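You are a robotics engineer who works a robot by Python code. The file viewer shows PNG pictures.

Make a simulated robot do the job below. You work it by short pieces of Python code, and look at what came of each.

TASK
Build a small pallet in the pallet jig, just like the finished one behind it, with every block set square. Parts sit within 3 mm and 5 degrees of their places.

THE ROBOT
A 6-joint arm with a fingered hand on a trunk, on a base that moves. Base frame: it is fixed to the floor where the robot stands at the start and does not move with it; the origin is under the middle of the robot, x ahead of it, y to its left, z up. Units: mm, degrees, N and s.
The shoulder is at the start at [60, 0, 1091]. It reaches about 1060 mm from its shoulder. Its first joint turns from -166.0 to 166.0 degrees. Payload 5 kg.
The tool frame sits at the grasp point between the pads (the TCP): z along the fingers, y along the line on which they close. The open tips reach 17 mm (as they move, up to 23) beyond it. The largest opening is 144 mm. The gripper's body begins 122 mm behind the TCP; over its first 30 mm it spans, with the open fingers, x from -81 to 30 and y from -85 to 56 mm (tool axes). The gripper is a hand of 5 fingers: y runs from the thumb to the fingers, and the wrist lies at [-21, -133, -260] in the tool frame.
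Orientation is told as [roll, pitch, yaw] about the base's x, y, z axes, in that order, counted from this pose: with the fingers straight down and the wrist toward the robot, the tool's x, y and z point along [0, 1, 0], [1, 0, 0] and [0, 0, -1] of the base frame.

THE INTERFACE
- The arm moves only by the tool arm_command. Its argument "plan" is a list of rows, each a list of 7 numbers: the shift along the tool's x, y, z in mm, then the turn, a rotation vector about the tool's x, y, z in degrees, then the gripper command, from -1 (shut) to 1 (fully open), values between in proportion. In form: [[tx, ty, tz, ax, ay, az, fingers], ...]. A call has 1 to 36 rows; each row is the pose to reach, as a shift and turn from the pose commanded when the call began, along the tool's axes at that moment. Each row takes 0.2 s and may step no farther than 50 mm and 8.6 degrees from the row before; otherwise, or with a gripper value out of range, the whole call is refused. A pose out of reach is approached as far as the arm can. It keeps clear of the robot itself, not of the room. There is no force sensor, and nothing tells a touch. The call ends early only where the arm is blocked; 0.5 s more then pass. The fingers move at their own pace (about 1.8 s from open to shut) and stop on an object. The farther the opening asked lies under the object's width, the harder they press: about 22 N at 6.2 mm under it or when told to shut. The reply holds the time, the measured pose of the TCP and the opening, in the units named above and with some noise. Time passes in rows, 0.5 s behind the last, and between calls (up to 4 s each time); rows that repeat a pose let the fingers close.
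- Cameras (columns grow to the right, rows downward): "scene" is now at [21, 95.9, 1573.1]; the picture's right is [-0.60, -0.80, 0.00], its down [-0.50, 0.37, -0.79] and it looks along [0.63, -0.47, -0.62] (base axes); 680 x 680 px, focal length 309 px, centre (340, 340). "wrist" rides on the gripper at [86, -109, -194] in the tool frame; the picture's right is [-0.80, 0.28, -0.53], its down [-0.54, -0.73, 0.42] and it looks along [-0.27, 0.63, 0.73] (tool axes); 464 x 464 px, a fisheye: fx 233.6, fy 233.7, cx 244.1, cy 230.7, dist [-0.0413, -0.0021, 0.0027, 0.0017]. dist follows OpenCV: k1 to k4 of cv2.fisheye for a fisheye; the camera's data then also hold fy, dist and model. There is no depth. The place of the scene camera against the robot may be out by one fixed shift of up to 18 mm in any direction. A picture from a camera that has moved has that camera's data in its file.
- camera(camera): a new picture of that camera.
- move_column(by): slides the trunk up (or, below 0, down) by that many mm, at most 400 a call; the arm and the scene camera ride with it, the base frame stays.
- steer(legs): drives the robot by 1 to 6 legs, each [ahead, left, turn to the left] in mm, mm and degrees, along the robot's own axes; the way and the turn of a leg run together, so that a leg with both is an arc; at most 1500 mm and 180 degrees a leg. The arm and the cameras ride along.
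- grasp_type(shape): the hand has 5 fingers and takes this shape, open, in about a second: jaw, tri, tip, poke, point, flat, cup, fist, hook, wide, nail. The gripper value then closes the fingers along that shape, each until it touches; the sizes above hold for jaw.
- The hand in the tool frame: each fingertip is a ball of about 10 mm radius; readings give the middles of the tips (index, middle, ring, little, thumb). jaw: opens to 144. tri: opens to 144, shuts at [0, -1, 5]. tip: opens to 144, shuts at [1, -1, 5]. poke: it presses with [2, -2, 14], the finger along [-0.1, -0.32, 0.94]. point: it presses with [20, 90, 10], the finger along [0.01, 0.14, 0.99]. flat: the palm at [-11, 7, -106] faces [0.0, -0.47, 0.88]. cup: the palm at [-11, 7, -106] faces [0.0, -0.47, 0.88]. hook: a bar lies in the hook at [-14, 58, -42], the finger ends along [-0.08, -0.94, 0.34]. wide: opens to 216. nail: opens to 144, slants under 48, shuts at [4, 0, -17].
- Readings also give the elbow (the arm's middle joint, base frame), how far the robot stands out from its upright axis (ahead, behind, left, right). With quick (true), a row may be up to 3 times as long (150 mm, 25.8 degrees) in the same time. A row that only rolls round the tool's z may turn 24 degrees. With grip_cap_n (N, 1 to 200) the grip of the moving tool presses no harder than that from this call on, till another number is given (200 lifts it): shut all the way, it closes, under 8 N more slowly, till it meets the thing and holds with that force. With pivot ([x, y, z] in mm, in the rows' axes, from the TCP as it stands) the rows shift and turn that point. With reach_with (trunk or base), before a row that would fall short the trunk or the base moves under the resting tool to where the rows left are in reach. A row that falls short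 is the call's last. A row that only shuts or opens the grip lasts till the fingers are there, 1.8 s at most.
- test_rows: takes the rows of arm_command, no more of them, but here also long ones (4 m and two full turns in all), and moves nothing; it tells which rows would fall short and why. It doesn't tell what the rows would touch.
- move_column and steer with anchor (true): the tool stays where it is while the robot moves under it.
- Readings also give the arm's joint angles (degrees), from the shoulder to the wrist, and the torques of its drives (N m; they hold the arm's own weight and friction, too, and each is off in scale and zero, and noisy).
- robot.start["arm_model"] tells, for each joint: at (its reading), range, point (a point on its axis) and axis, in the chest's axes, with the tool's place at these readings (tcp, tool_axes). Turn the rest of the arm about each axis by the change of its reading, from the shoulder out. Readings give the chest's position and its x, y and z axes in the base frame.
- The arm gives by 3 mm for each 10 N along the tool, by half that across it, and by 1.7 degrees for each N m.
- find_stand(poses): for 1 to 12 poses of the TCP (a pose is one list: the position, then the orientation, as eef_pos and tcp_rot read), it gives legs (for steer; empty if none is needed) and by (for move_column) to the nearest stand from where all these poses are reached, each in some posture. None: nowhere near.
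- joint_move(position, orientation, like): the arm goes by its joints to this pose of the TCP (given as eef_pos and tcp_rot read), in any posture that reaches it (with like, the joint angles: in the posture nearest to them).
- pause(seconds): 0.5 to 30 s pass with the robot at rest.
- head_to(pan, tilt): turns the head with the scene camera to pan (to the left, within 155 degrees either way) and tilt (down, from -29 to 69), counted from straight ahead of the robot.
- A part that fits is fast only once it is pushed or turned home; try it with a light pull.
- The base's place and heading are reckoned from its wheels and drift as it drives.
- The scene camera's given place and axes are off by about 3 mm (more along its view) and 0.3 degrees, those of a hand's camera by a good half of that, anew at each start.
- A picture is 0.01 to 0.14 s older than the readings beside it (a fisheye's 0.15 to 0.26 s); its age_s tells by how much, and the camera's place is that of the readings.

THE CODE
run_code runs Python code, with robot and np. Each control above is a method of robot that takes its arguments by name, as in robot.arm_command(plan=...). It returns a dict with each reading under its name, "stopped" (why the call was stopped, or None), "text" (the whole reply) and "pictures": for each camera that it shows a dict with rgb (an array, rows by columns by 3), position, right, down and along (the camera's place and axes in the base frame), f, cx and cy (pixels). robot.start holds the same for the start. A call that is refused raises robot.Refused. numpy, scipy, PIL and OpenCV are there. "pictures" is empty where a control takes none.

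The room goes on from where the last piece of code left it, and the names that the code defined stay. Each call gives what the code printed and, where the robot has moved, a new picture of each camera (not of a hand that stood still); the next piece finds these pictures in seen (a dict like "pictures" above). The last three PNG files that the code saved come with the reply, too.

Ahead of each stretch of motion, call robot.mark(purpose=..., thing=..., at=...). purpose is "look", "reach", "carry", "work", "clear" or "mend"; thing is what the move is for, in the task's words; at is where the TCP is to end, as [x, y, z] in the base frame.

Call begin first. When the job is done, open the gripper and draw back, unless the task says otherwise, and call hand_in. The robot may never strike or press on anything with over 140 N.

Request:
begin()

```text
The code runs in /workdir/runs/start0.
time_s: 0.0
eef_pos: [438.8, -202.0, 1006.9]
tcp_rot: [0.1, -0.1, 0.0]
gripper_width: 143.9
shape: jaw
fingertips: [[8.6, 81.7, 4.9], [-16.3, 81.4, 5.7], [-38.9, 82.8, 0.3], [-60.9, 79.8, -26.6], [0.3, -84.0, 2.6]]
joint angles: [42.5, -12.9, 0.0, 133.7, 30.2, 43.9, -82.7]
joint torques: [0.23, -13.78, -0.03, -16.63, 1.62, -0.17, 0.09]
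elbow: [30.6, 26.5, 1445.7]
trunk travel left (down, up): [-500.0, 90.0]
robot x, y, heading: [-2.3, -0.2, 0.1]
stands out: [546.0, 319.0, 319.0, 319.0]
chest position: [-0.7, -0.8, 1090.6]
chest axes: [[1.0, 0.0, -0.0002], [0.0, 1.0, 0.0], [0.0002, 0.0, 1.0]]
head pan, tilt: [-36.6, 38.1]
at 0 s; pictures: scene, wrist
```

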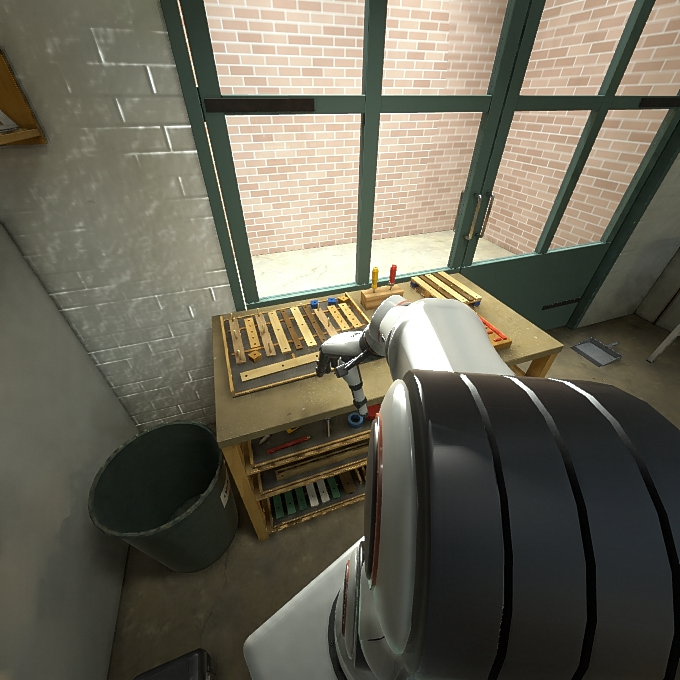

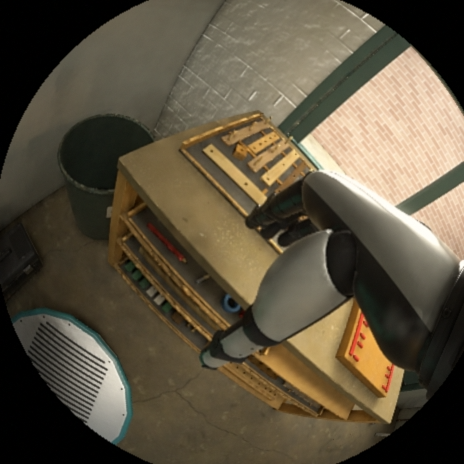

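```python
from PIL import Image
import cv2, json
s=robot.start
for k,v in s.items():
    if k not in('pictures',): print(k,':',v)
for k,p in s['pictures'].items():
    print(k,{a:(b if a!='rgb' else b.shape) for a,b in p.items()})
def crop(p,box,sc,name):
    im=Image.fromarray(p['rgb']).crop(box); im=im.resize((im.width*sc,im.height*sc),Image.LANCZOS); im.save(name)
crop(s['pictures']['scene'],(200,250,400,430),6,'a.png')
crop(s['pictures']['scene'],(380,250,580,430),6,'b.png')
crop(s['pictures']['wrist'],(100,80,440,440),3,'c.png')
```

```text
stopped : None
text : time_s: 0.0
eef_pos: [438.8, -202.0, 1006.9]
tcp_rot: [0.1, -0.1, 0.0]
gripper_width: 143.9
shape: jaw
fingertips: [[8.6, 81.7, 4.9], [-16.3, 81.4, 5.7], [-38.9, 82.8, 0.3], [-60.9, 79.8, -26.6], [0.3, -84.0, 2.6]]
joint angles: [42.5, -12.9, 0.0, 133.7, 30.2, 43.9, -82.7]
joint torques: [0.23, -13.78, -0.03, -16.63, 1.62, -0.17, 0.09]
elbow: [30.6, 26.5, 1445.7]
trunk travel left (down, up): [-500.0, 90.0]
robot x, y, heading: [-2.3, -0.2, 0.1]
stands out: [546.0, 319.0, 319.0, 319.0]
chest position: [-0.7, -0.8, 1090.6]
chest axes: [[1.0, 0.0, -0.0002], [0.0, 1.0, 0.0], [0.0002, 0.0, 1.0]]
head pan, tilt: [-36.6, 38.1]
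time_s : 0.0
eef_pos : [438.8, -202.0, 1006.9]
tcp_rot : [0.1, -0.1, 0.0]
gripper_width : 143.9
shape : jaw
fingertips : [[8.6, 81.7, 4.9], [-16.3, 81.4, 5.7], [-38.9, 82.8, 0.3], [-60.9, 79.8, -26.6], [0.3, -84.0, 2.6]]
joint angles : [42.5, -12.9, 0.0, 133.7, 30.2, 43.9, -82.7]
joint torques : [0.23, -13.78, -0.03, -16.63, 1.62, -0.17, 0.09]
elbow : [30.6, 26.5, 1445.7]
trunk travel left (down, up) : [-500.0, 90.0]
robot x, y, heading : [-2.3, -0.2, 0.1]
stands out : [546.0, 319.0, 319.0, 319.0]
chest position : [-0.7, -0.8, 1090.6]
chest axes : [[1.0, 0.0, -0.0002], [0.0, 1.0, 0.0], [0.0002, 0.0, 1.0]]
head pan, tilt : [-36.6, 38.1]
arm_model : {'at': [42.52, -12.85, 0.0, 133.74, 30.24, 43.89, -82.71], 'range': [[-164.0, 164.0], [-84.0, 118.0], [0.0, 0.0], [2.0, 147.0], [-164.0, 164.0], [-164.0, 164.0], [-172.0, 172.0]], 'point': [[59.8, 0.0, -171.4], [59.7, 0.0, 0.3], [42.3, 16.0, 103.7], [29.8, 27.5, 353.8], [127.6, -62.3, 320.0], [304.1, -224.1, 176.9], [346.3, -224.1, 121.0]], 'axis': [[0.0002, 0.0, -1.0], [0.6759, 0.737, 0.0001], [0.0, 0.0, 0.0], [0.6759, 0.737, 0.0001], [0.6326, -0.5801, -0.5132], [0.9869, 0.1099, 0.1177], [0.602, 0.0, -0.7985]], 'slides': [False, False, False, False, False, False, False], 'tcp': [437.5, -202.8, -83.3], 'tool_axes': [[0.0, 1.0, 0.0], [1.0, 0.0, 0.0002], [0.0002, 0.0, -1.0]]}
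scene {'position': array([  21. ,   95.9, 1573.1]), 'right': array([-5.963e-01, -8.028e-01,  1.000e-04]), 'down': array([-0.4955,  0.368 , -0.7868]), 'along': array([ 0.6316, -0.4692, -0.6172]), 'f': 308.7, 'cx': 340.0, 'cy': 340.0, 'age_s': 0.037, 'rgb': (680, 680, 3)}
wrist {'position': array([ 330.3, -116.6, 1200.3]), 'right': array([ 0.285 , -0.796 ,  0.5339]), 'down': array([-0.7251, -0.5434, -0.423 ]), 'along': array([ 0.6269, -0.2666, -0.7321]), 'f': 233.6, 'cx': 244.1, 'cy': 230.7, 'fy': 233.7, 'dist': array([-0.0413, -0.0021,  0.0027,  0.0017]), 'model': 'fisheye', 'age_s': 0.199, 'rgb': (464, 464, 3)}
at 0 s; pictures: a.png, b.png, c.png
```

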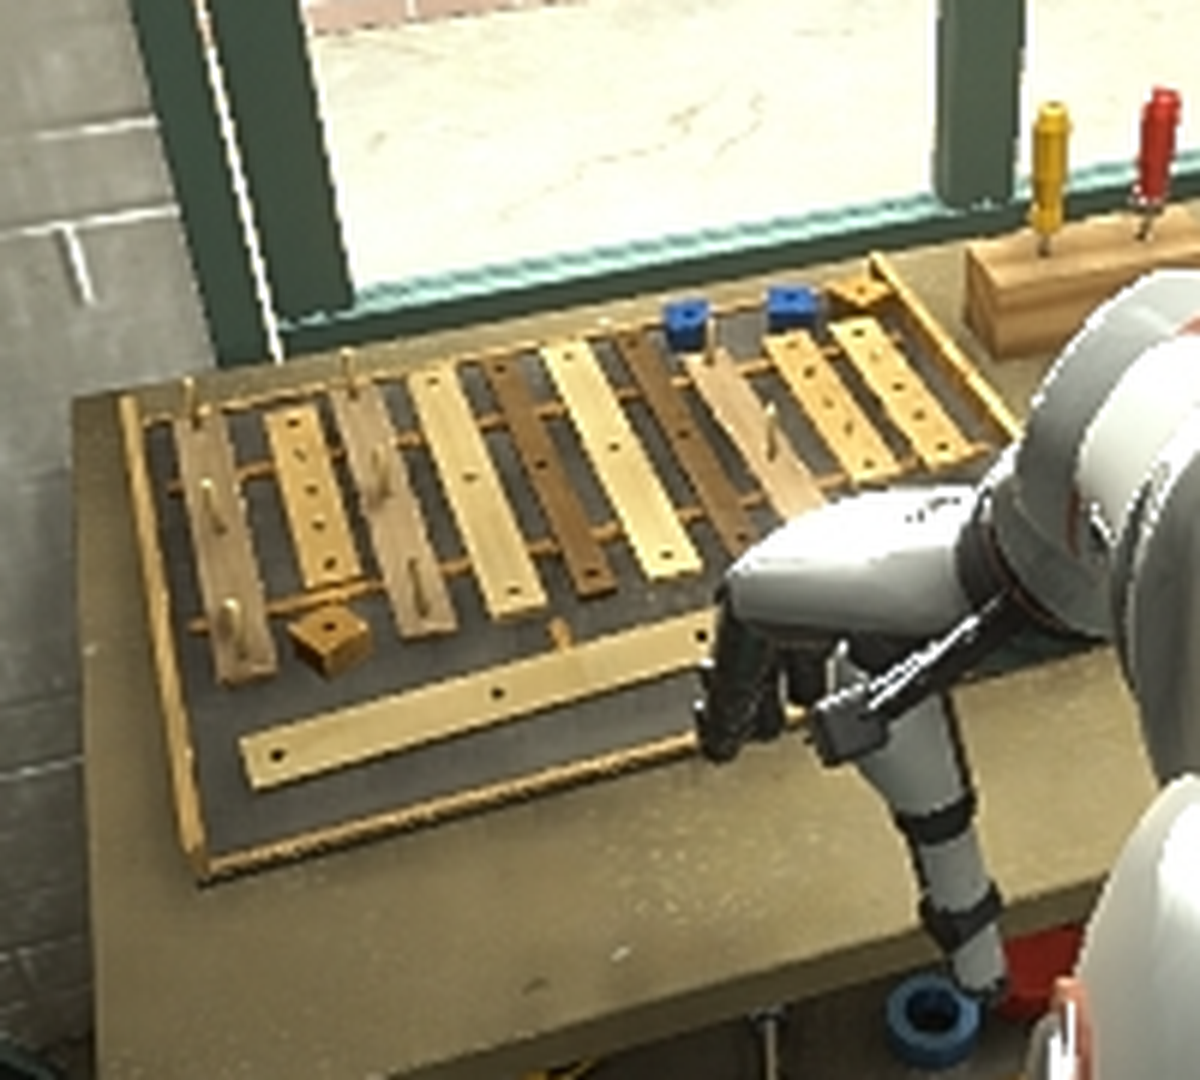

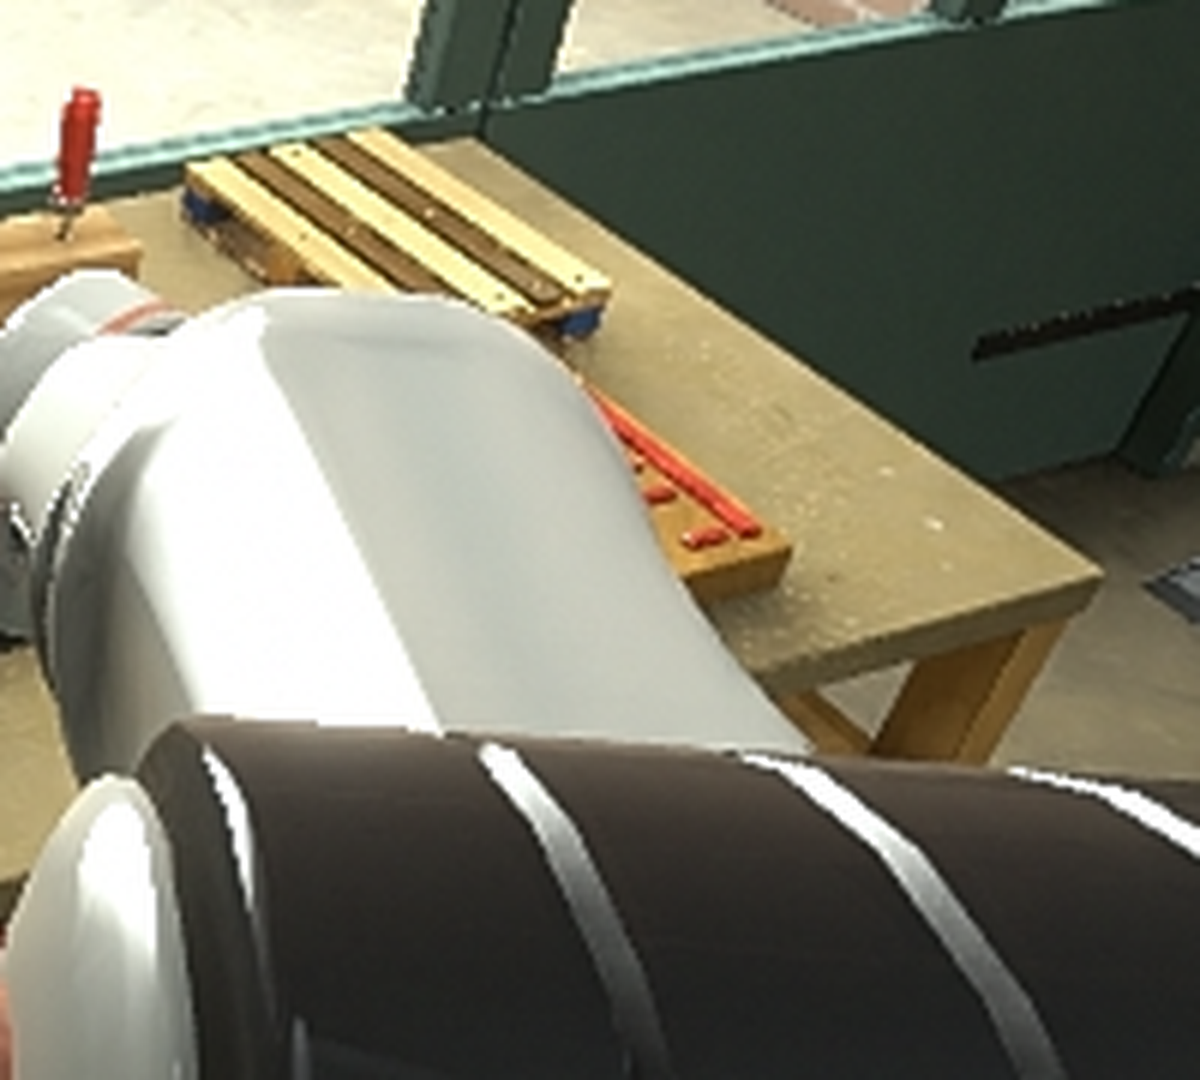

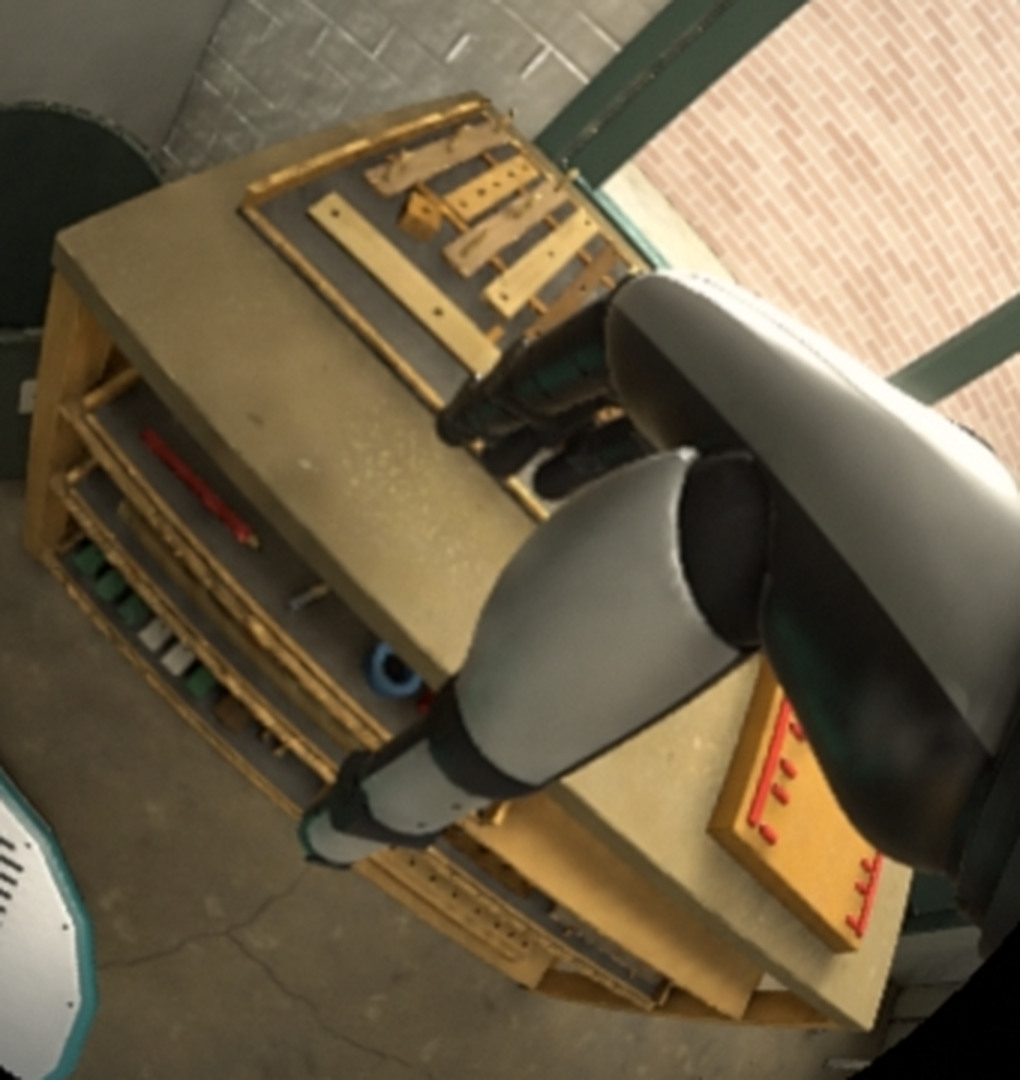

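```python
from scipy.spatial.transform import Rotation as Rot
np.set_printoptions(precision=1,suppress=True,linewidth=150)
def ray(p,u,v):
    if p.get('model')=='fisheye':
        x=(u-p['cx'])/p['f']; y=(v-p['cy'])/p['fy']; td=np.hypot(x,y); k=p['dist']; t=td
        for _ in range(20):
            t=td/(1+k[0]*t**2+k[1]*t**4+k[2]*t**6+k[3]*t**8)
        d=np.array([x/td*np.sin(t),y/td*np.sin(t),np.cos(t)]) if td>1e-9 else np.array([0,0,1.])
    else:
        d=np.array([(u-p['cx'])/p['f'],(v-p['cy'])/p['f'],1.])
    w=d[0]*np.array(p['right'])+d[1]*np.array(p['down'])+d[2]*np.array(p['along'])
    return np.array(p['position'],float),w/np.linalg.norm(w)
def proj(p,P):
    P=np.asarray(P,float); d=P-np.array(p['position'])
    x=d@np.array(p['right']);y=d@np.array(p['down']);z=d@np.array(p['along'])
    if p.get('model')=='fisheye':
        r=np.hypot(x,y)+1e-12;t=np.arctan2(r,z);k=p['dist'];td=t*(1+k[0]*t**2+k[1]*t**4+k[2]*t**6+k[3]*t**8)
        return np.stack([p['cx']+p['f']*td*x/r,p['cy']+p['fy']*td*y/r],-1)
    return np.stack([p['cx']+p['f']*x/z,p['cy']+p['f']*y/z],-1)
def onz(p,u,v,z):
    o,d=ray(p,u,v); return o+d*(z-o[2])/d[2]
def tri(obs):
    A=np.zeros((3,3));b=np.zeros(3);rs=[]
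    for p,u,v in obs:
        o,d=ray(p,u,v);M=np.eye(3)-np.outer(d,d);A+=M;b+=M@o;rs.append((o,M))
    X=np.linalg.solve(A,b)
    return X,np.array([np.linalg.norm(M@(X-o)) for o,M in rs])
S0=s['pictures']['scene'];W0=s['pictures']['wrist']
def a2(x,y,x0=200,y0=250,sc=6): return (x0+(x+.5)/sc-.5,y0+(y+.5)/sc-.5)
def c2(x,y): return a2(x,y,100,80,3)
for n,a,c in [('hole1',(277,755),(336,212)),('hole2',(497,692),(438,313)),('block',(330,627),(427,211)),('traycorner',(203,880),(240,208)),('deck',(514,590),(504,297))]:
    print(n,tri([(S0,*a2(*a)),(W0,*c2(*c))]))
print(tri([(S0,218,443),(W0,*c2(55,238))]))
print(tri([(S0,*a2(1101,573,380)),(W0,*c2(868,1030))]))
```

```text
hole1 (array([804.2, -91.5, 837. ]), array([3.1, 3.1]))
hole2 (array([ 765.1, -209.3,  846.1]), array([5.3, 5.3]))
block (array([ 882. , -158.1,  841.4]), array([4.8, 4.8]))
traycorner (array([752.4, -26.2, 825.2]), array([2.4, 2.4]))
deck (array([ 847.1, -262.2,  840.6]), array([6.5, 6.5]))
(array([633.9,  70.5, 805.6]), array([0.4, 0.4]))
(array([  260.2, -1213.9,   778. ]), array([4.5, 4.5]))
at 0 s; pictures: none, as the robot has not moved
```

```python
def ortho(p,z,c,ang,size,res=1.0,interp=cv2.INTER_CUBIC):
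    # c centre xy, ang: yaw of 'up' direction, size (w,h) mm
    a=np.radians(ang);U=np.array([np.cos(a),np.sin(a)]);V=np.array([-np.sin(a),np.cos(a)])
    w,h=int(size[0]/res),int(size[1]/res)
    jj,ii=np.meshgrid(np.arange(w),np.arange(h))
    xy=np.array(c)+((h/2-ii)*res)[...,None]*U+((w/2-jj)*res)[...,None]*V
    P=np.concatenate([xy,np.full((h,w,1),z)],-1)
    uv=proj(p,P).astype(np.float32)
    return cv2.remap(p['rgb'],uv[...,0],uv[...,1],interp)
Image.fromarray(ortho(S0,820,(720,-600),-16,(1500,900),1.1)).save('a.png')
Image.fromarray(ortho(W0,820,(720,-600),-16,(1500,900),1.1)).save('b.png')
for n,uv in [('fl',(218,443)),('fr',a2(1101,573,380)),('bl',a2(74,398)),('br',a2(473,139,380))]:
    print(n,onz(S0,*uv,800))
```

```text
fl [637.8  70.3 800. ]
fr [  257.2 -1184.2   800. ]
bl [1297.3 -133.3  800. ]
br [  906.9 -1391.    800. ]
at 0 s; pictures: a.png, b.png
```

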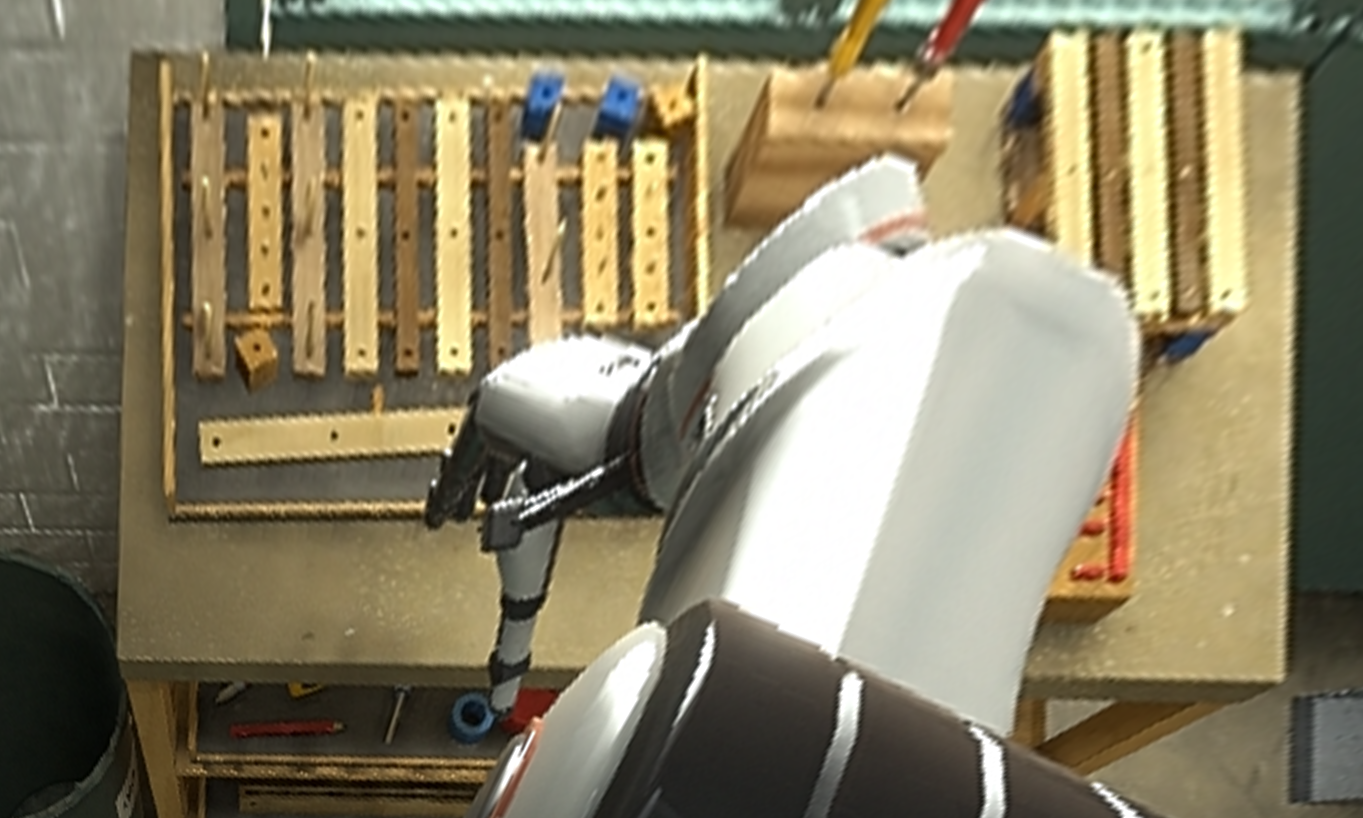

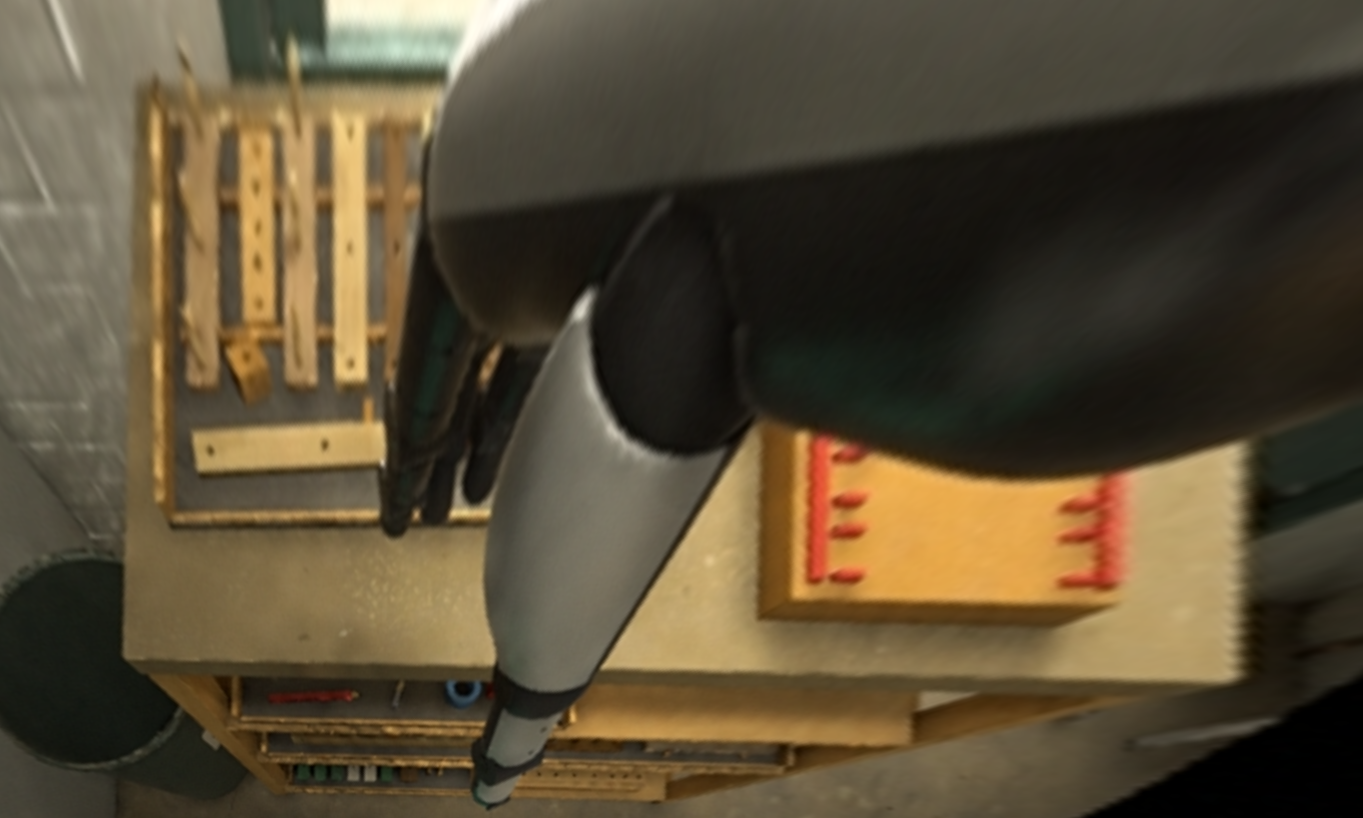

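```python
ANG=-16.9
def RZ(d): return Rot.from_euler('z',d,degrees=True).as_matrix()
def tob(P): return RZ(-ANG)@np.asarray(P,float)
def fromb(P): return RZ(ANG)@np.asarray(P,float)
print('leg',tob(onz(S0,261,540,0)), tob(onz(W0,*c2(30,553),0)))
X,e=tri([(S0,270,531),(W0,*c2(45,555))]);print(tob(X),e)
X,e=tri([(S0,252,473),(W0,*c2(62,410))]);print(tob(X),e)
for q in [(55,238),(300,545),(560,790),(868,1030)]: print(tob(onz(W0,*c2(*q),800)),tob(onz(W0,*c2(*q),810)))
crop(S0,(200,400,380,560),6,'a.png')
crop(W0,(90,140,260,330),6,'b.png')
am=s['arm_model']
def fk(q):
    R=np.eye(3);t=np.zeros(3);pts=[]
    for i in range(7):
        ax=np.array(am['axis'][i]);p=np.array(am['point'][i])
        pts.append(R@p+t)
        if np.linalg.norm(ax)<.5: continue
        Ri=Rot.from_rotvec(ax/np.linalg.norm(ax)*np.radians(q[i]-am['at'][i])).as_matrix()
        t=R@(p-Ri@p)+t;R=R@Ri
    return R@np.array(am['tcp'])+t,R@np.array(am['tool_axes']).T,np.array(pts)
print(fk(am['at']))
```

```text
leg [621.1 252.    0. ] [611.9 253.1   0. ]
[600.4 204.1 116.2] [6.1 6.1]
[574.8 192.4 632.9] [6. 6.]
[589.8 255.8 800. ] [583.8 249.  810. ]
[577.7 -33.  800. ] [572.  -32.5 810. ]
[ 581.5 -298.   800. ] [ 575.7 -290.9  810. ]
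[  584.1 -1021.9   800. ] [ 578.2 -996.8  810. ]
(array([ 437.5, -202.8,  -83.3]), array([[ 0.,  1.,  0.],
       [ 1.,  0.,  0.],
       [ 0.,  0., -1.]]), array([[  59.8,    0. , -171.4],
       [  59.7,    0. ,    0.3],
       [  42.3,   16. ,  103.7],
       [  29.8,   27.5,  353.8],
       [ 127.6,  -62.3,  320. ],
       [ 304.1, -224.1,  176.9],
       [ 346.3, -224.1,  121. ]]))
at 0 s; pictures: a.png, b.png
```

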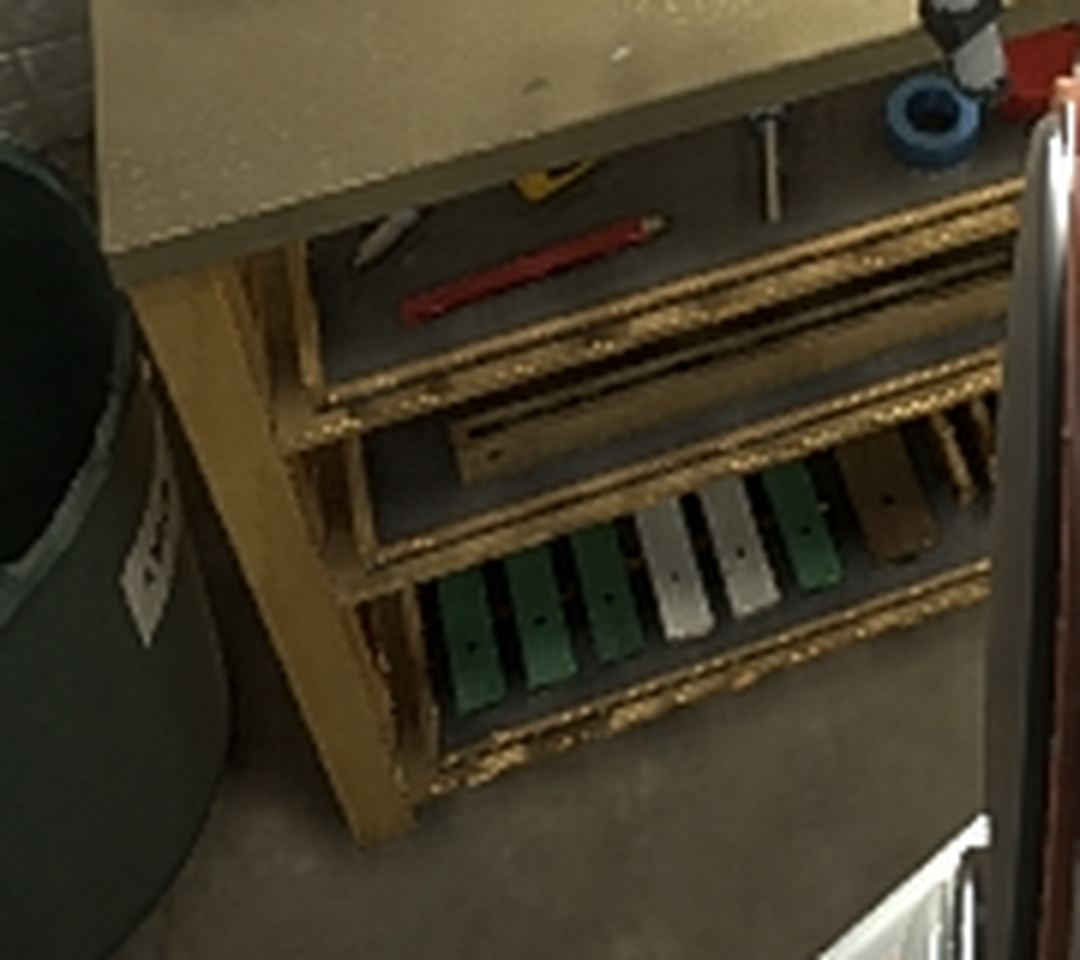

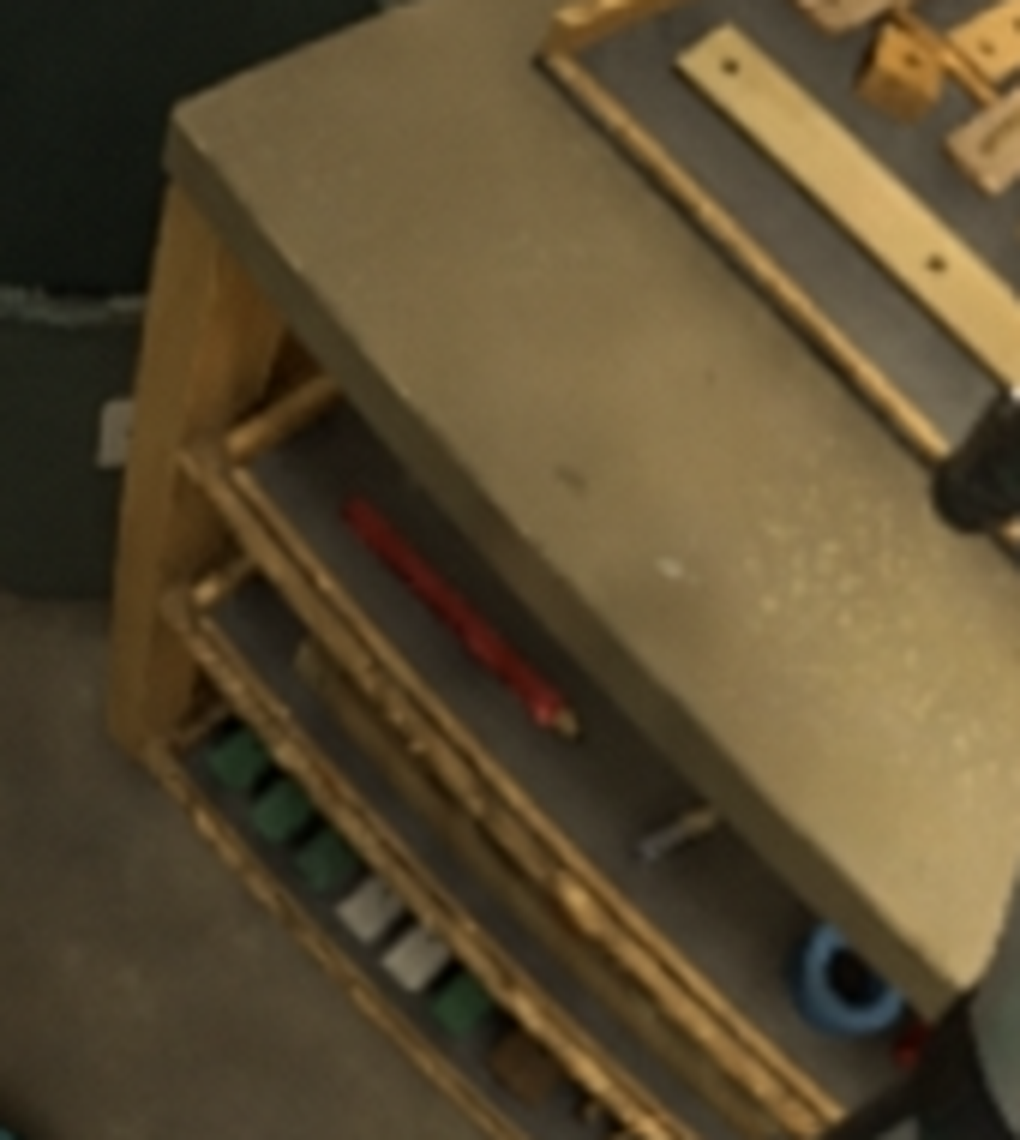

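```python
T=fromb([238,-190,0]);th=ANG
al=RZ(-th/2)@(T-np.array([-2.3,-0.2,0]))/np.sinc(np.radians(th/2)/np.pi)
print(T,al)
robot.mark(purpose='reach',thing='stand at the bench between the tray and the pallet jig',at=list(map(float,T+fromb([441,-202,1007]))))
r=robot.steer(legs=[[float(al[0]),float(al[1]),th-0.1]])
print(r['text'])
r=robot.head_to(pan=-5,tilt=45)
print(r['text'])
```

```text
[ 172.5 -251.     0. ] [ 210.5 -223.2    0. ]
time_s: 2.2
eef_pos: [526.0, -575.7, 1006.5]
tcp_rot: [0.0, -0.1, -17.5]
gripper_width: 143.9
shape: jaw
fingertips: [[8.6, 81.7, 4.9], [-16.3, 81.4, 5.7], [-38.9, 82.8, 0.3], [-60.9, 79.8, -26.6], [0.3, -84.0, 2.6]]
joint angles: [42.5, -12.8, 0.0, 133.7, 30.2, 43.9, -82.7]
joint torques: [-0.74, -13.82, -0.56, -16.78, 1.64, -0.39, 0.14]
elbow: [206.9, -232.1, 1446.7]
trunk travel left (down, up): [-500.0, 90.0]
robot x, y, heading: [167.2, -252.8, -17.5]
stands out: [545.0, 319.0, 319.0, 319.0]
chest position: [169.0, -250.3, 1090.9]
chest axes: [[0.9533, -0.3021, 0.0], [0.3021, 0.9533, -0.0002], [0.0001, 0.0002, 1.0]]
head pan, tilt: [-36.6, 38.1]
time_s: 3.5
eef_pos: [526.3, -576.1, 1006.4]
tcp_rot: [0.0, -0.1, -17.5]
gripper_width: 143.9
shape: jaw
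fingertips: [[8.6, 81.7, 4.9], [-16.3, 81.4, 5.7], [-38.9, 82.8, 0.3], [-60.9, 79.8, -26.6], [0.3, -84.0, 2.6]]
joint angles: [42.5, -12.9, 0.0, 133.7, 30.2, 43.9, -82.7]
joint torques: [-0.19, -13.43, -0.46, -16.6, 1.61, -0.16, 0.15]
elbow: [206.9, -232.1, 1446.7]
trunk travel left (down, up): [-500.0, 90.0]
robot x, y, heading: [167.2, -253.0, -17.5]
stands out: [546.0, 319.0, 319.0, 319.0]
chest position: [169.1, -250.8, 1090.9]
chest axes: [[0.9534, -0.3018, -0.0002], [0.3018, 0.9534, 0.0], [0.0002, -0.0001, 1.0]]
head pan, tilt: [-5.1, 44.9]
at 4 s; pictures: scene, wrist
```

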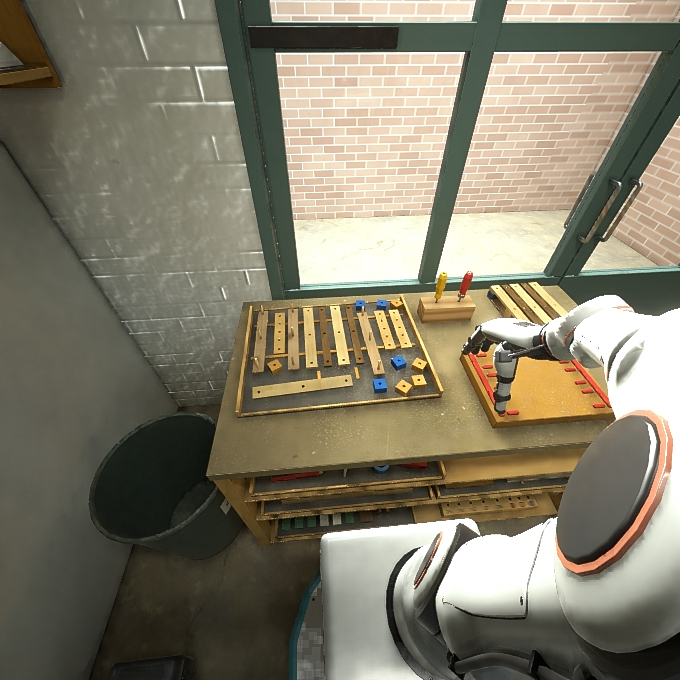

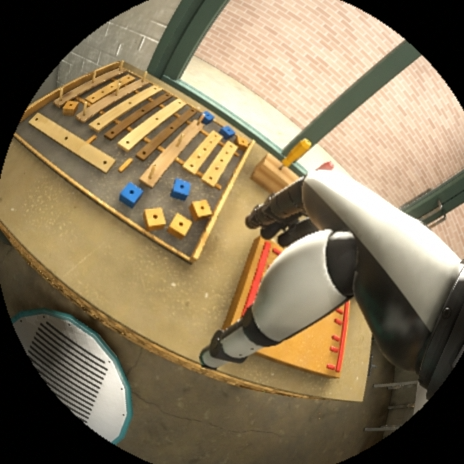

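```python
import pickle
def snap(cam,n=6):
    ps=[robot.camera(camera=cam)['pictures'][cam] for _ in range(n)]
    p=dict(ps[-1]);p['rgb']=np.clip(np.mean([q['rgb'].astype(float) for q in ps],0)+.5,0,255).astype(np.uint8)
    for k in('position','right','down','along'): p[k]=np.mean([q[k] for q in ps],0)
    return p
S1=snap('scene');W1=snap('wrist')
rr=robot.camera(camera='wrist');print(rr['text'])
print({k:v for k,v in S1.items() if k!='rgb'})
crop(S1,(225,280,455,430),6,'a.png')
crop(S1,(440,260,640,440),6,'b.png')
crop(W1,(0,50,280,280),5,'c.png')
```

```text
taken
{'position': array([ 246.6, -120. , 1561.6]), 'right': array([-0.4, -0.9,  0. ]), 'down': array([-0.7,  0.3, -0.7]), 'along': array([ 0.7, -0.3, -0.7]), 'f': 308.7, 'cx': 340.0, 'cy': 340.0, 'age_s': 0.036}
at 4 s; pictures: a.png, b.png, c.png
```

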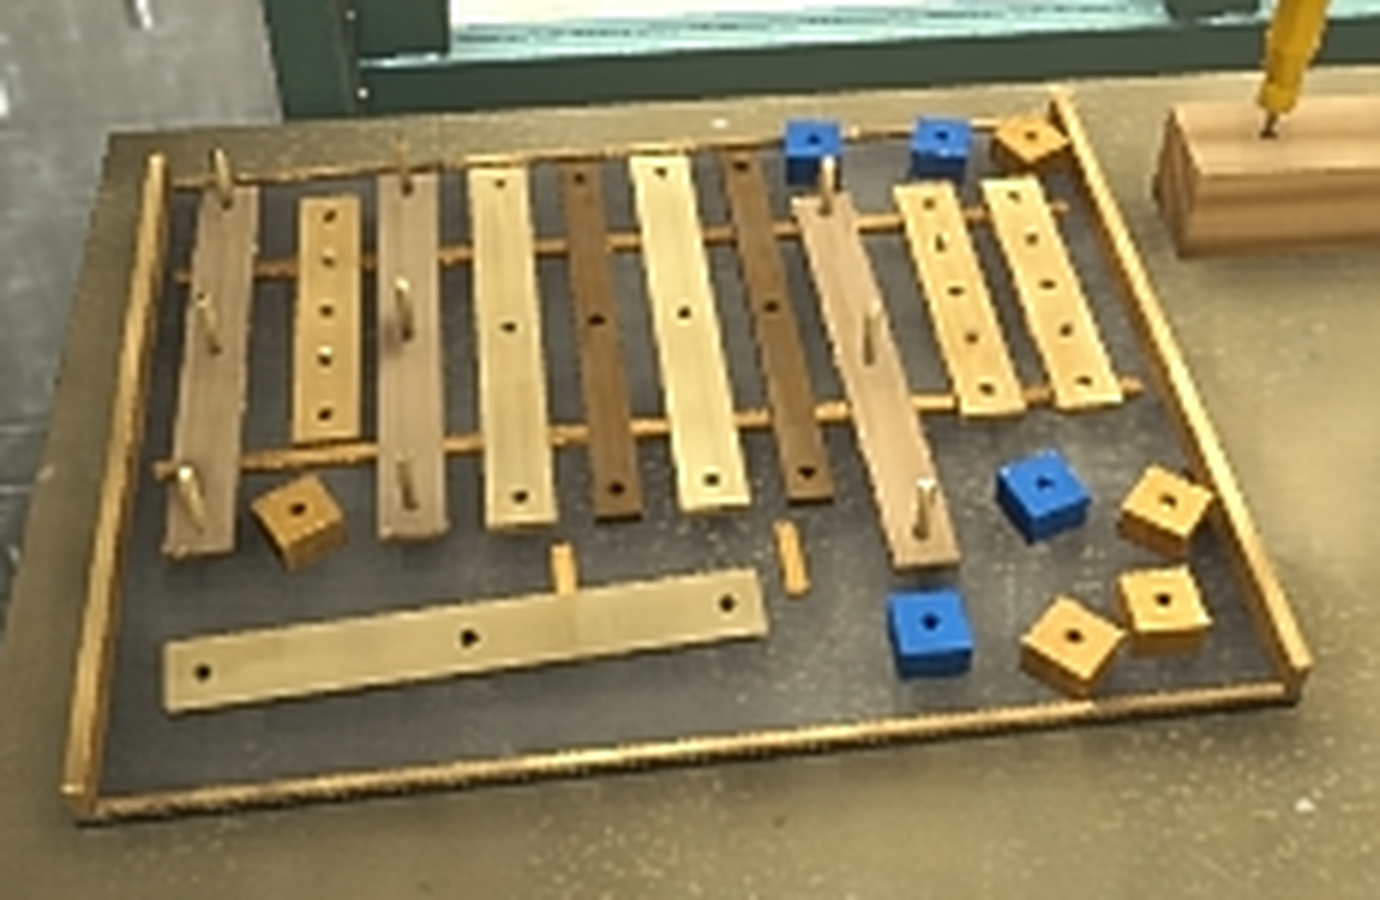

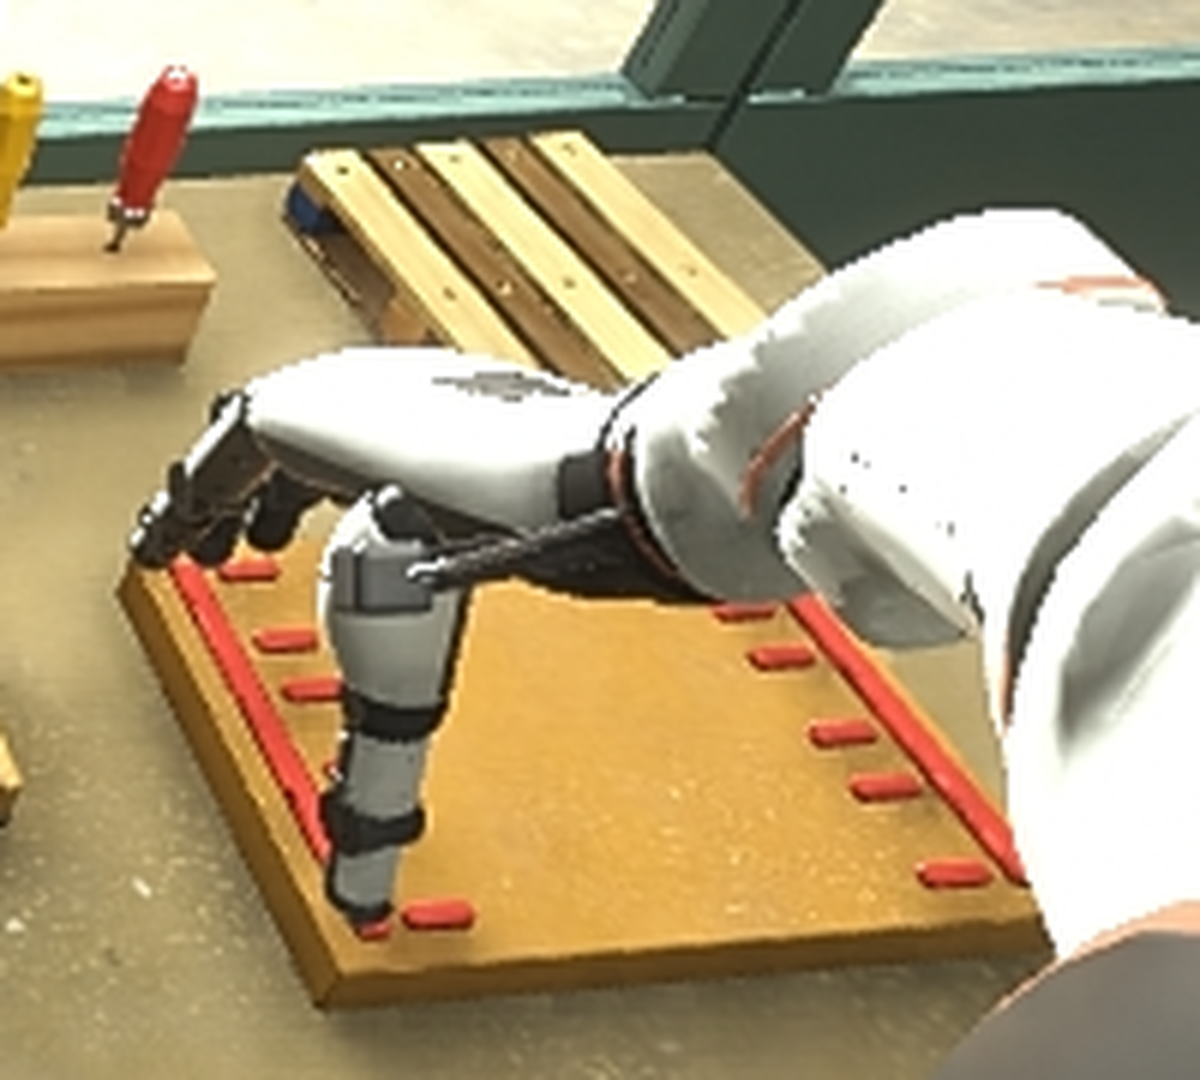

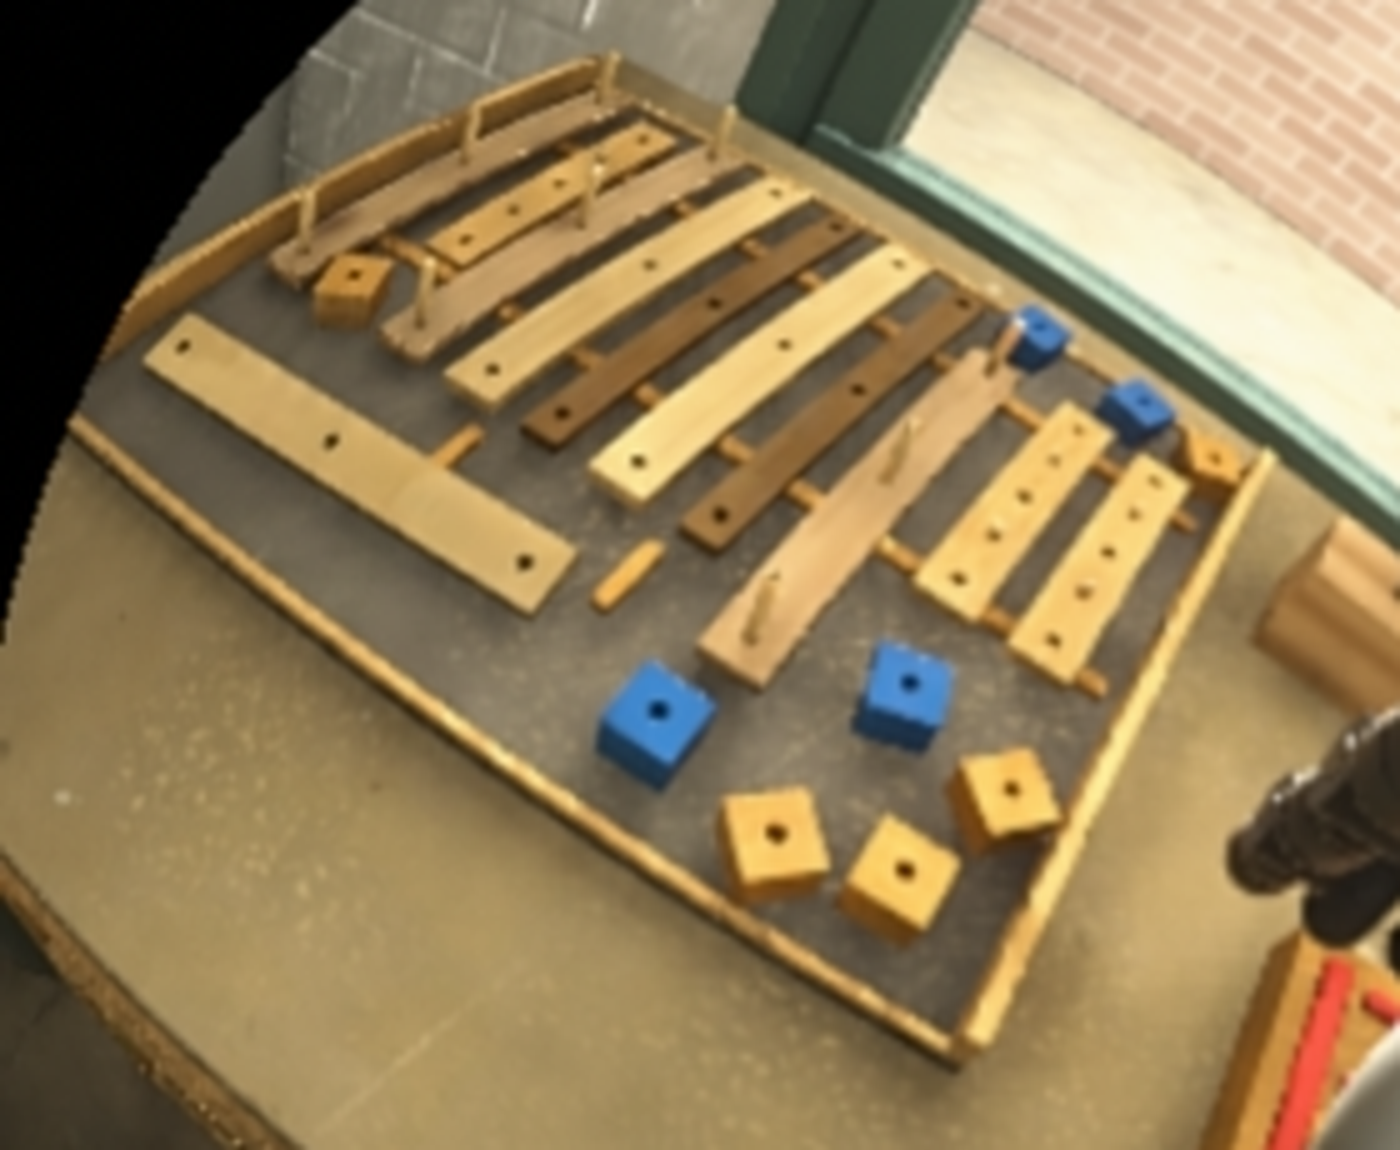

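```python
def B(p):
    q=dict(p)
    for k in('position','right','down','along'): q[k]=tob(p[k])
    return q
S1b,W1b,S0b,W0b=B(S1),B(W1),B(S0),B(W0)
def dark(p,u,v,r=3.0,it=4):
    g=p['rgb'].astype(float).max(2)
    for _ in range(it):
        x0,y0=int(round(u)),int(round(v));R=int(np.ceil(r))+2
        yy,xx=np.mgrid[y0-R:y0+R+1,x0-R:x0+R+1];G=g[y0-R:y0+R+1,x0-R:x0+R+1]
        d=np.hypot(xx-u,yy-v);bg=np.median(G[(d>r-.5)&(d<r+1)])
        w=np.clip(bg*.92-G,0,None)*(d<r)
        if w.sum()<=0:break
        u,v=(w*xx).sum()/w.sum(),(w*yy).sum()/w.sum()
    return u,v
sa=lambda x,y:a2(x,y,225,280,6); wc=lambda x,y:a2(x,y,0,50,5)
feat={'D3l':((203,671),(183,346)),'D3m':((469,637),(331,441)),'D3r':((726,603),(525,563)),
'D1n':((520,496),(492,370)),'D1m':((508,327),(650,265)),'D1f':((500,184),(776,192)),
'K1n':((617,488),(563,413)),'K1m':((597,320),(714,304)),'K1f':((579,178),(836,227)),
'D2n':((711,479),(638,462)),'D2m':((684,313),(784,345)),'D2f':((661,172),(898,264)),
'K2n':((806,471),(720,515)),'K2m':((771,306),(858,390)),'K2f':((741,166),(962,303)),
'C1n':((325,414),(465,240)),'C1m':((326,311),(559,184)),'C1f':((329,217),(643,141)),
'C2n':((986,388),(959,579)),'C2m':((955,291),(1024,497)),'C2f':((929,204),(1078,431)),
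'C3n':((1083,380),(1053,640)),'C3m':((1047,285),(1108,552)),'C3f':((1015,197),(1155,482)),
'p1':((298,509),(353,275)),'b1':((930,621),(659,710)),'b2':((1045,482),(910,683)),'p2':((1074,635),(777,833)),'p3':((1163,600),(905,870)),'p4':((1167,500),(1011,789)),
'b3':((812,138),(1039,326)),'b4':((941,135),(1143,402)),'p5':((1031,136),(1214,458))}
obs={};pts={}
for k,(a,c) in feat.items():
    ua=dark(S1b,*sa(*a),2.5);uc=dark(W1b,*wc(*c),3)
    obs[k]=[('S1',*ua),('W1',*uc)]
    X,e=tri([(S1b,*ua),(W1b,*uc)]);pts[k]=X;print(k,X,e)
```

```text
D3l [821.8 140.8 818. ] [2.1 2.1]
D3m [827.5  11.4 820.6] [2.1 2.1]
D3r [ 831.8 -117.   825.5] [2.5 2.5]
D1n [913.  -16.8 823.7] [2.9 2.9]
D1m [1041.7  -14.2  823.2] [3.7 3.7]
D1f [1170.4  -11.5  823.2] [4.9 4.9]
K1n [912.1 -67.3 825.6] [2.8 2.8]
K1m [1041.3  -64.4  824. ] [4.2 4.2]
K1f [1173.4  -61.6  821.1] [4.4 4.4]
D2n [ 911.4 -117.6  827.3] [3.2 3.2]
D2m [1040.6 -114.9  825.6] [4.4 4.4]
D2f [1171.4 -112.1  823.4] [5. 5.]
K2n [ 909.7 -168.1  829.7] [3.2 3.2]
K2m [1039.8 -165.2  826.6] [4.2 4.2]
K2f [1170.5 -162.4  824.5] [5.2 5.2]
C1n [991.   89.3 815.2] [3.6 3.6]
C1m [1071.5   91.3  818.3] [3.7 3.7]
C1f [1144.8   89.   835.7] [1.9 1.9]
C2n [ 956.4 -273.5  832.8] [3.9 3.9]
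C2m [1039.8 -272.8  828.3] [4.7 4.7]
C2f [1118.7 -271.8  828.1] [5.1 5.1]
C3n [ 953.3 -326.3  837. ] [3.9 3.9]
C3m [1035.7 -325.3  832.5] [4.7 4.7]
C3f [1121.3 -324.8  827.4] [5.4 5.4]
p1 [911.3  98.  829. ] [3.1 3.1]
b1 [ 799.8 -211.9  841.1] [2. 2.]
b2 [ 876.5 -285.2  845.1] [3.2 3.2]
p2 [ 780.5 -276.9  846.9] [1.7 1.7]
p3 [ 794.1 -323.3  851.8] [1.7 1.7]
p4 [ 853.  -342.5  852.7] [2.7 2.7]
b3 [1184.2 -210.2  831.3] [5.1 5.1]
b4 [1192.4 -292.6  811.1] [16.1 16.1]
p5 [1176.6 -347.6  829.2] [5.7 5.7]
at 4 s; pictures: none, as the robot has not moved
```

```python
np.set_printoptions(precision=2,suppress=True,linewidth=150)
print(rr.keys())
for i in range(4):
    q=robot.camera(camera='wrist')['pictures']['wrist'];print(q['position'],[list(q[k]) for k in('right','down','along')],q['rgb'].astype(float).mean())
a=robot.camera(camera='wrist')['pictures']['wrist']['rgb'].astype(float);b=robot.camera(camera='wrist')['pictures']['wrist']['rgb'].astype(float)
print('noise',(a-b)[150:300,50:200].std()/1.414)
a=robot.camera(camera='scene')['pictures']['scene']['rgb'].astype(float);b=robot.camera(camera='scene')['pictures']['scene']['rgb'].astype(float)
print('noise',(a-b)[300:450,250:400].std()/1.414)
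R0=np.array([[0,1,0],[1,0,0],[0,0,-1.]]).T
def Rrpy(r,p,y): return Rot.from_euler('xyz',[r,p,y],degrees=True).as_matrix()@R0
def rpy(R): return Rot.from_matrix(R@R0.T).as_euler('xyz',degrees=True)
def meas(r): return tob(r['eef_pos']),RZ(-ANG)@Rrpy(*r['tcp_rot'])
for rd,p in[(s,W0),(r,W1)]:
    R=Rrpy(*rd['tcp_rot']);print(R.T@(p['position']-np.array(rd['eef_pos'])),np.round(R.T@np.array([p['right'],p['down'],p['along']]).T,4).tolist())
print(meas(r),tob(r['chest position']))
import inspect
print([m for m in dir(robot) if not m.startswith('_')])
```

```text
dict_keys(['stopped', 'text', 'taken', 'pictures'])
[ 448.8 -461.  1200.9] [[np.float64(0.0314), np.float64(-0.8457), np.float64(0.5328)], [np.float64(-0.8553), np.float64(-0.2987), np.float64(-0.4235)], [np.float64(0.5172), np.float64(-0.4423), np.float64(-0.7326)]] 113.69238474782006
[ 448.8 -461.  1200.9] [[np.float64(0.0314), np.float64(-0.8457), np.float64(0.5328)], [np.float64(-0.8553), np.float64(-0.2987), np.float64(-0.4235)], [np.float64(0.5172), np.float64(-0.4423), np.float64(-0.7326)]] 107.53482647146255
[ 448.8 -461.  1200.9] [[np.float64(0.0314), np.float64(-0.8457), np.float64(0.5328)], [np.float64(-0.8553), np.float64(-0.2987), np.float64(-0.4235)], [np.float64(0.5172), np.float64(-0.4423), np.float64(-0.7326)]] 109.06474497126437
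[ 448.8 -461.  1200.9] [[np.float64(0.0314), np.float64(-0.8457), np.float64(0.5328)], [np.float64(-0.8553), np.float64(-0.2987), np.float64(-0.4235)], [np.float64(0.5172), np.float64(-0.4423), np.float64(-0.7326)]] 109.85278097750694
noise 1.91721035870812
noise 0.7768607147690422
[  85.74 -108.16 -193.44] [[-0.7951, -0.5441, -0.2679], [0.2859, -0.7258, 0.6256], [-0.5348, 0.4208, 0.7327]]
[  86.47 -108.18 -194.69] [[-0.7971, -0.5421, -0.2663], [0.2852, -0.7266, 0.625], [-0.5323, 0.4222, 0.7337]]
(array([ 671.04, -398.22, 1006.4 ]), array([[ 0.01,  1.  ,  0.  ],
       [ 1.  , -0.01, -0.  ],
       [ 0.  ,  0.  , -1.  ]])) [ 234.71 -190.81 1090.9 ]
['Refused', 'start']
at 4 s; pictures: none, as the robot has not moved
```

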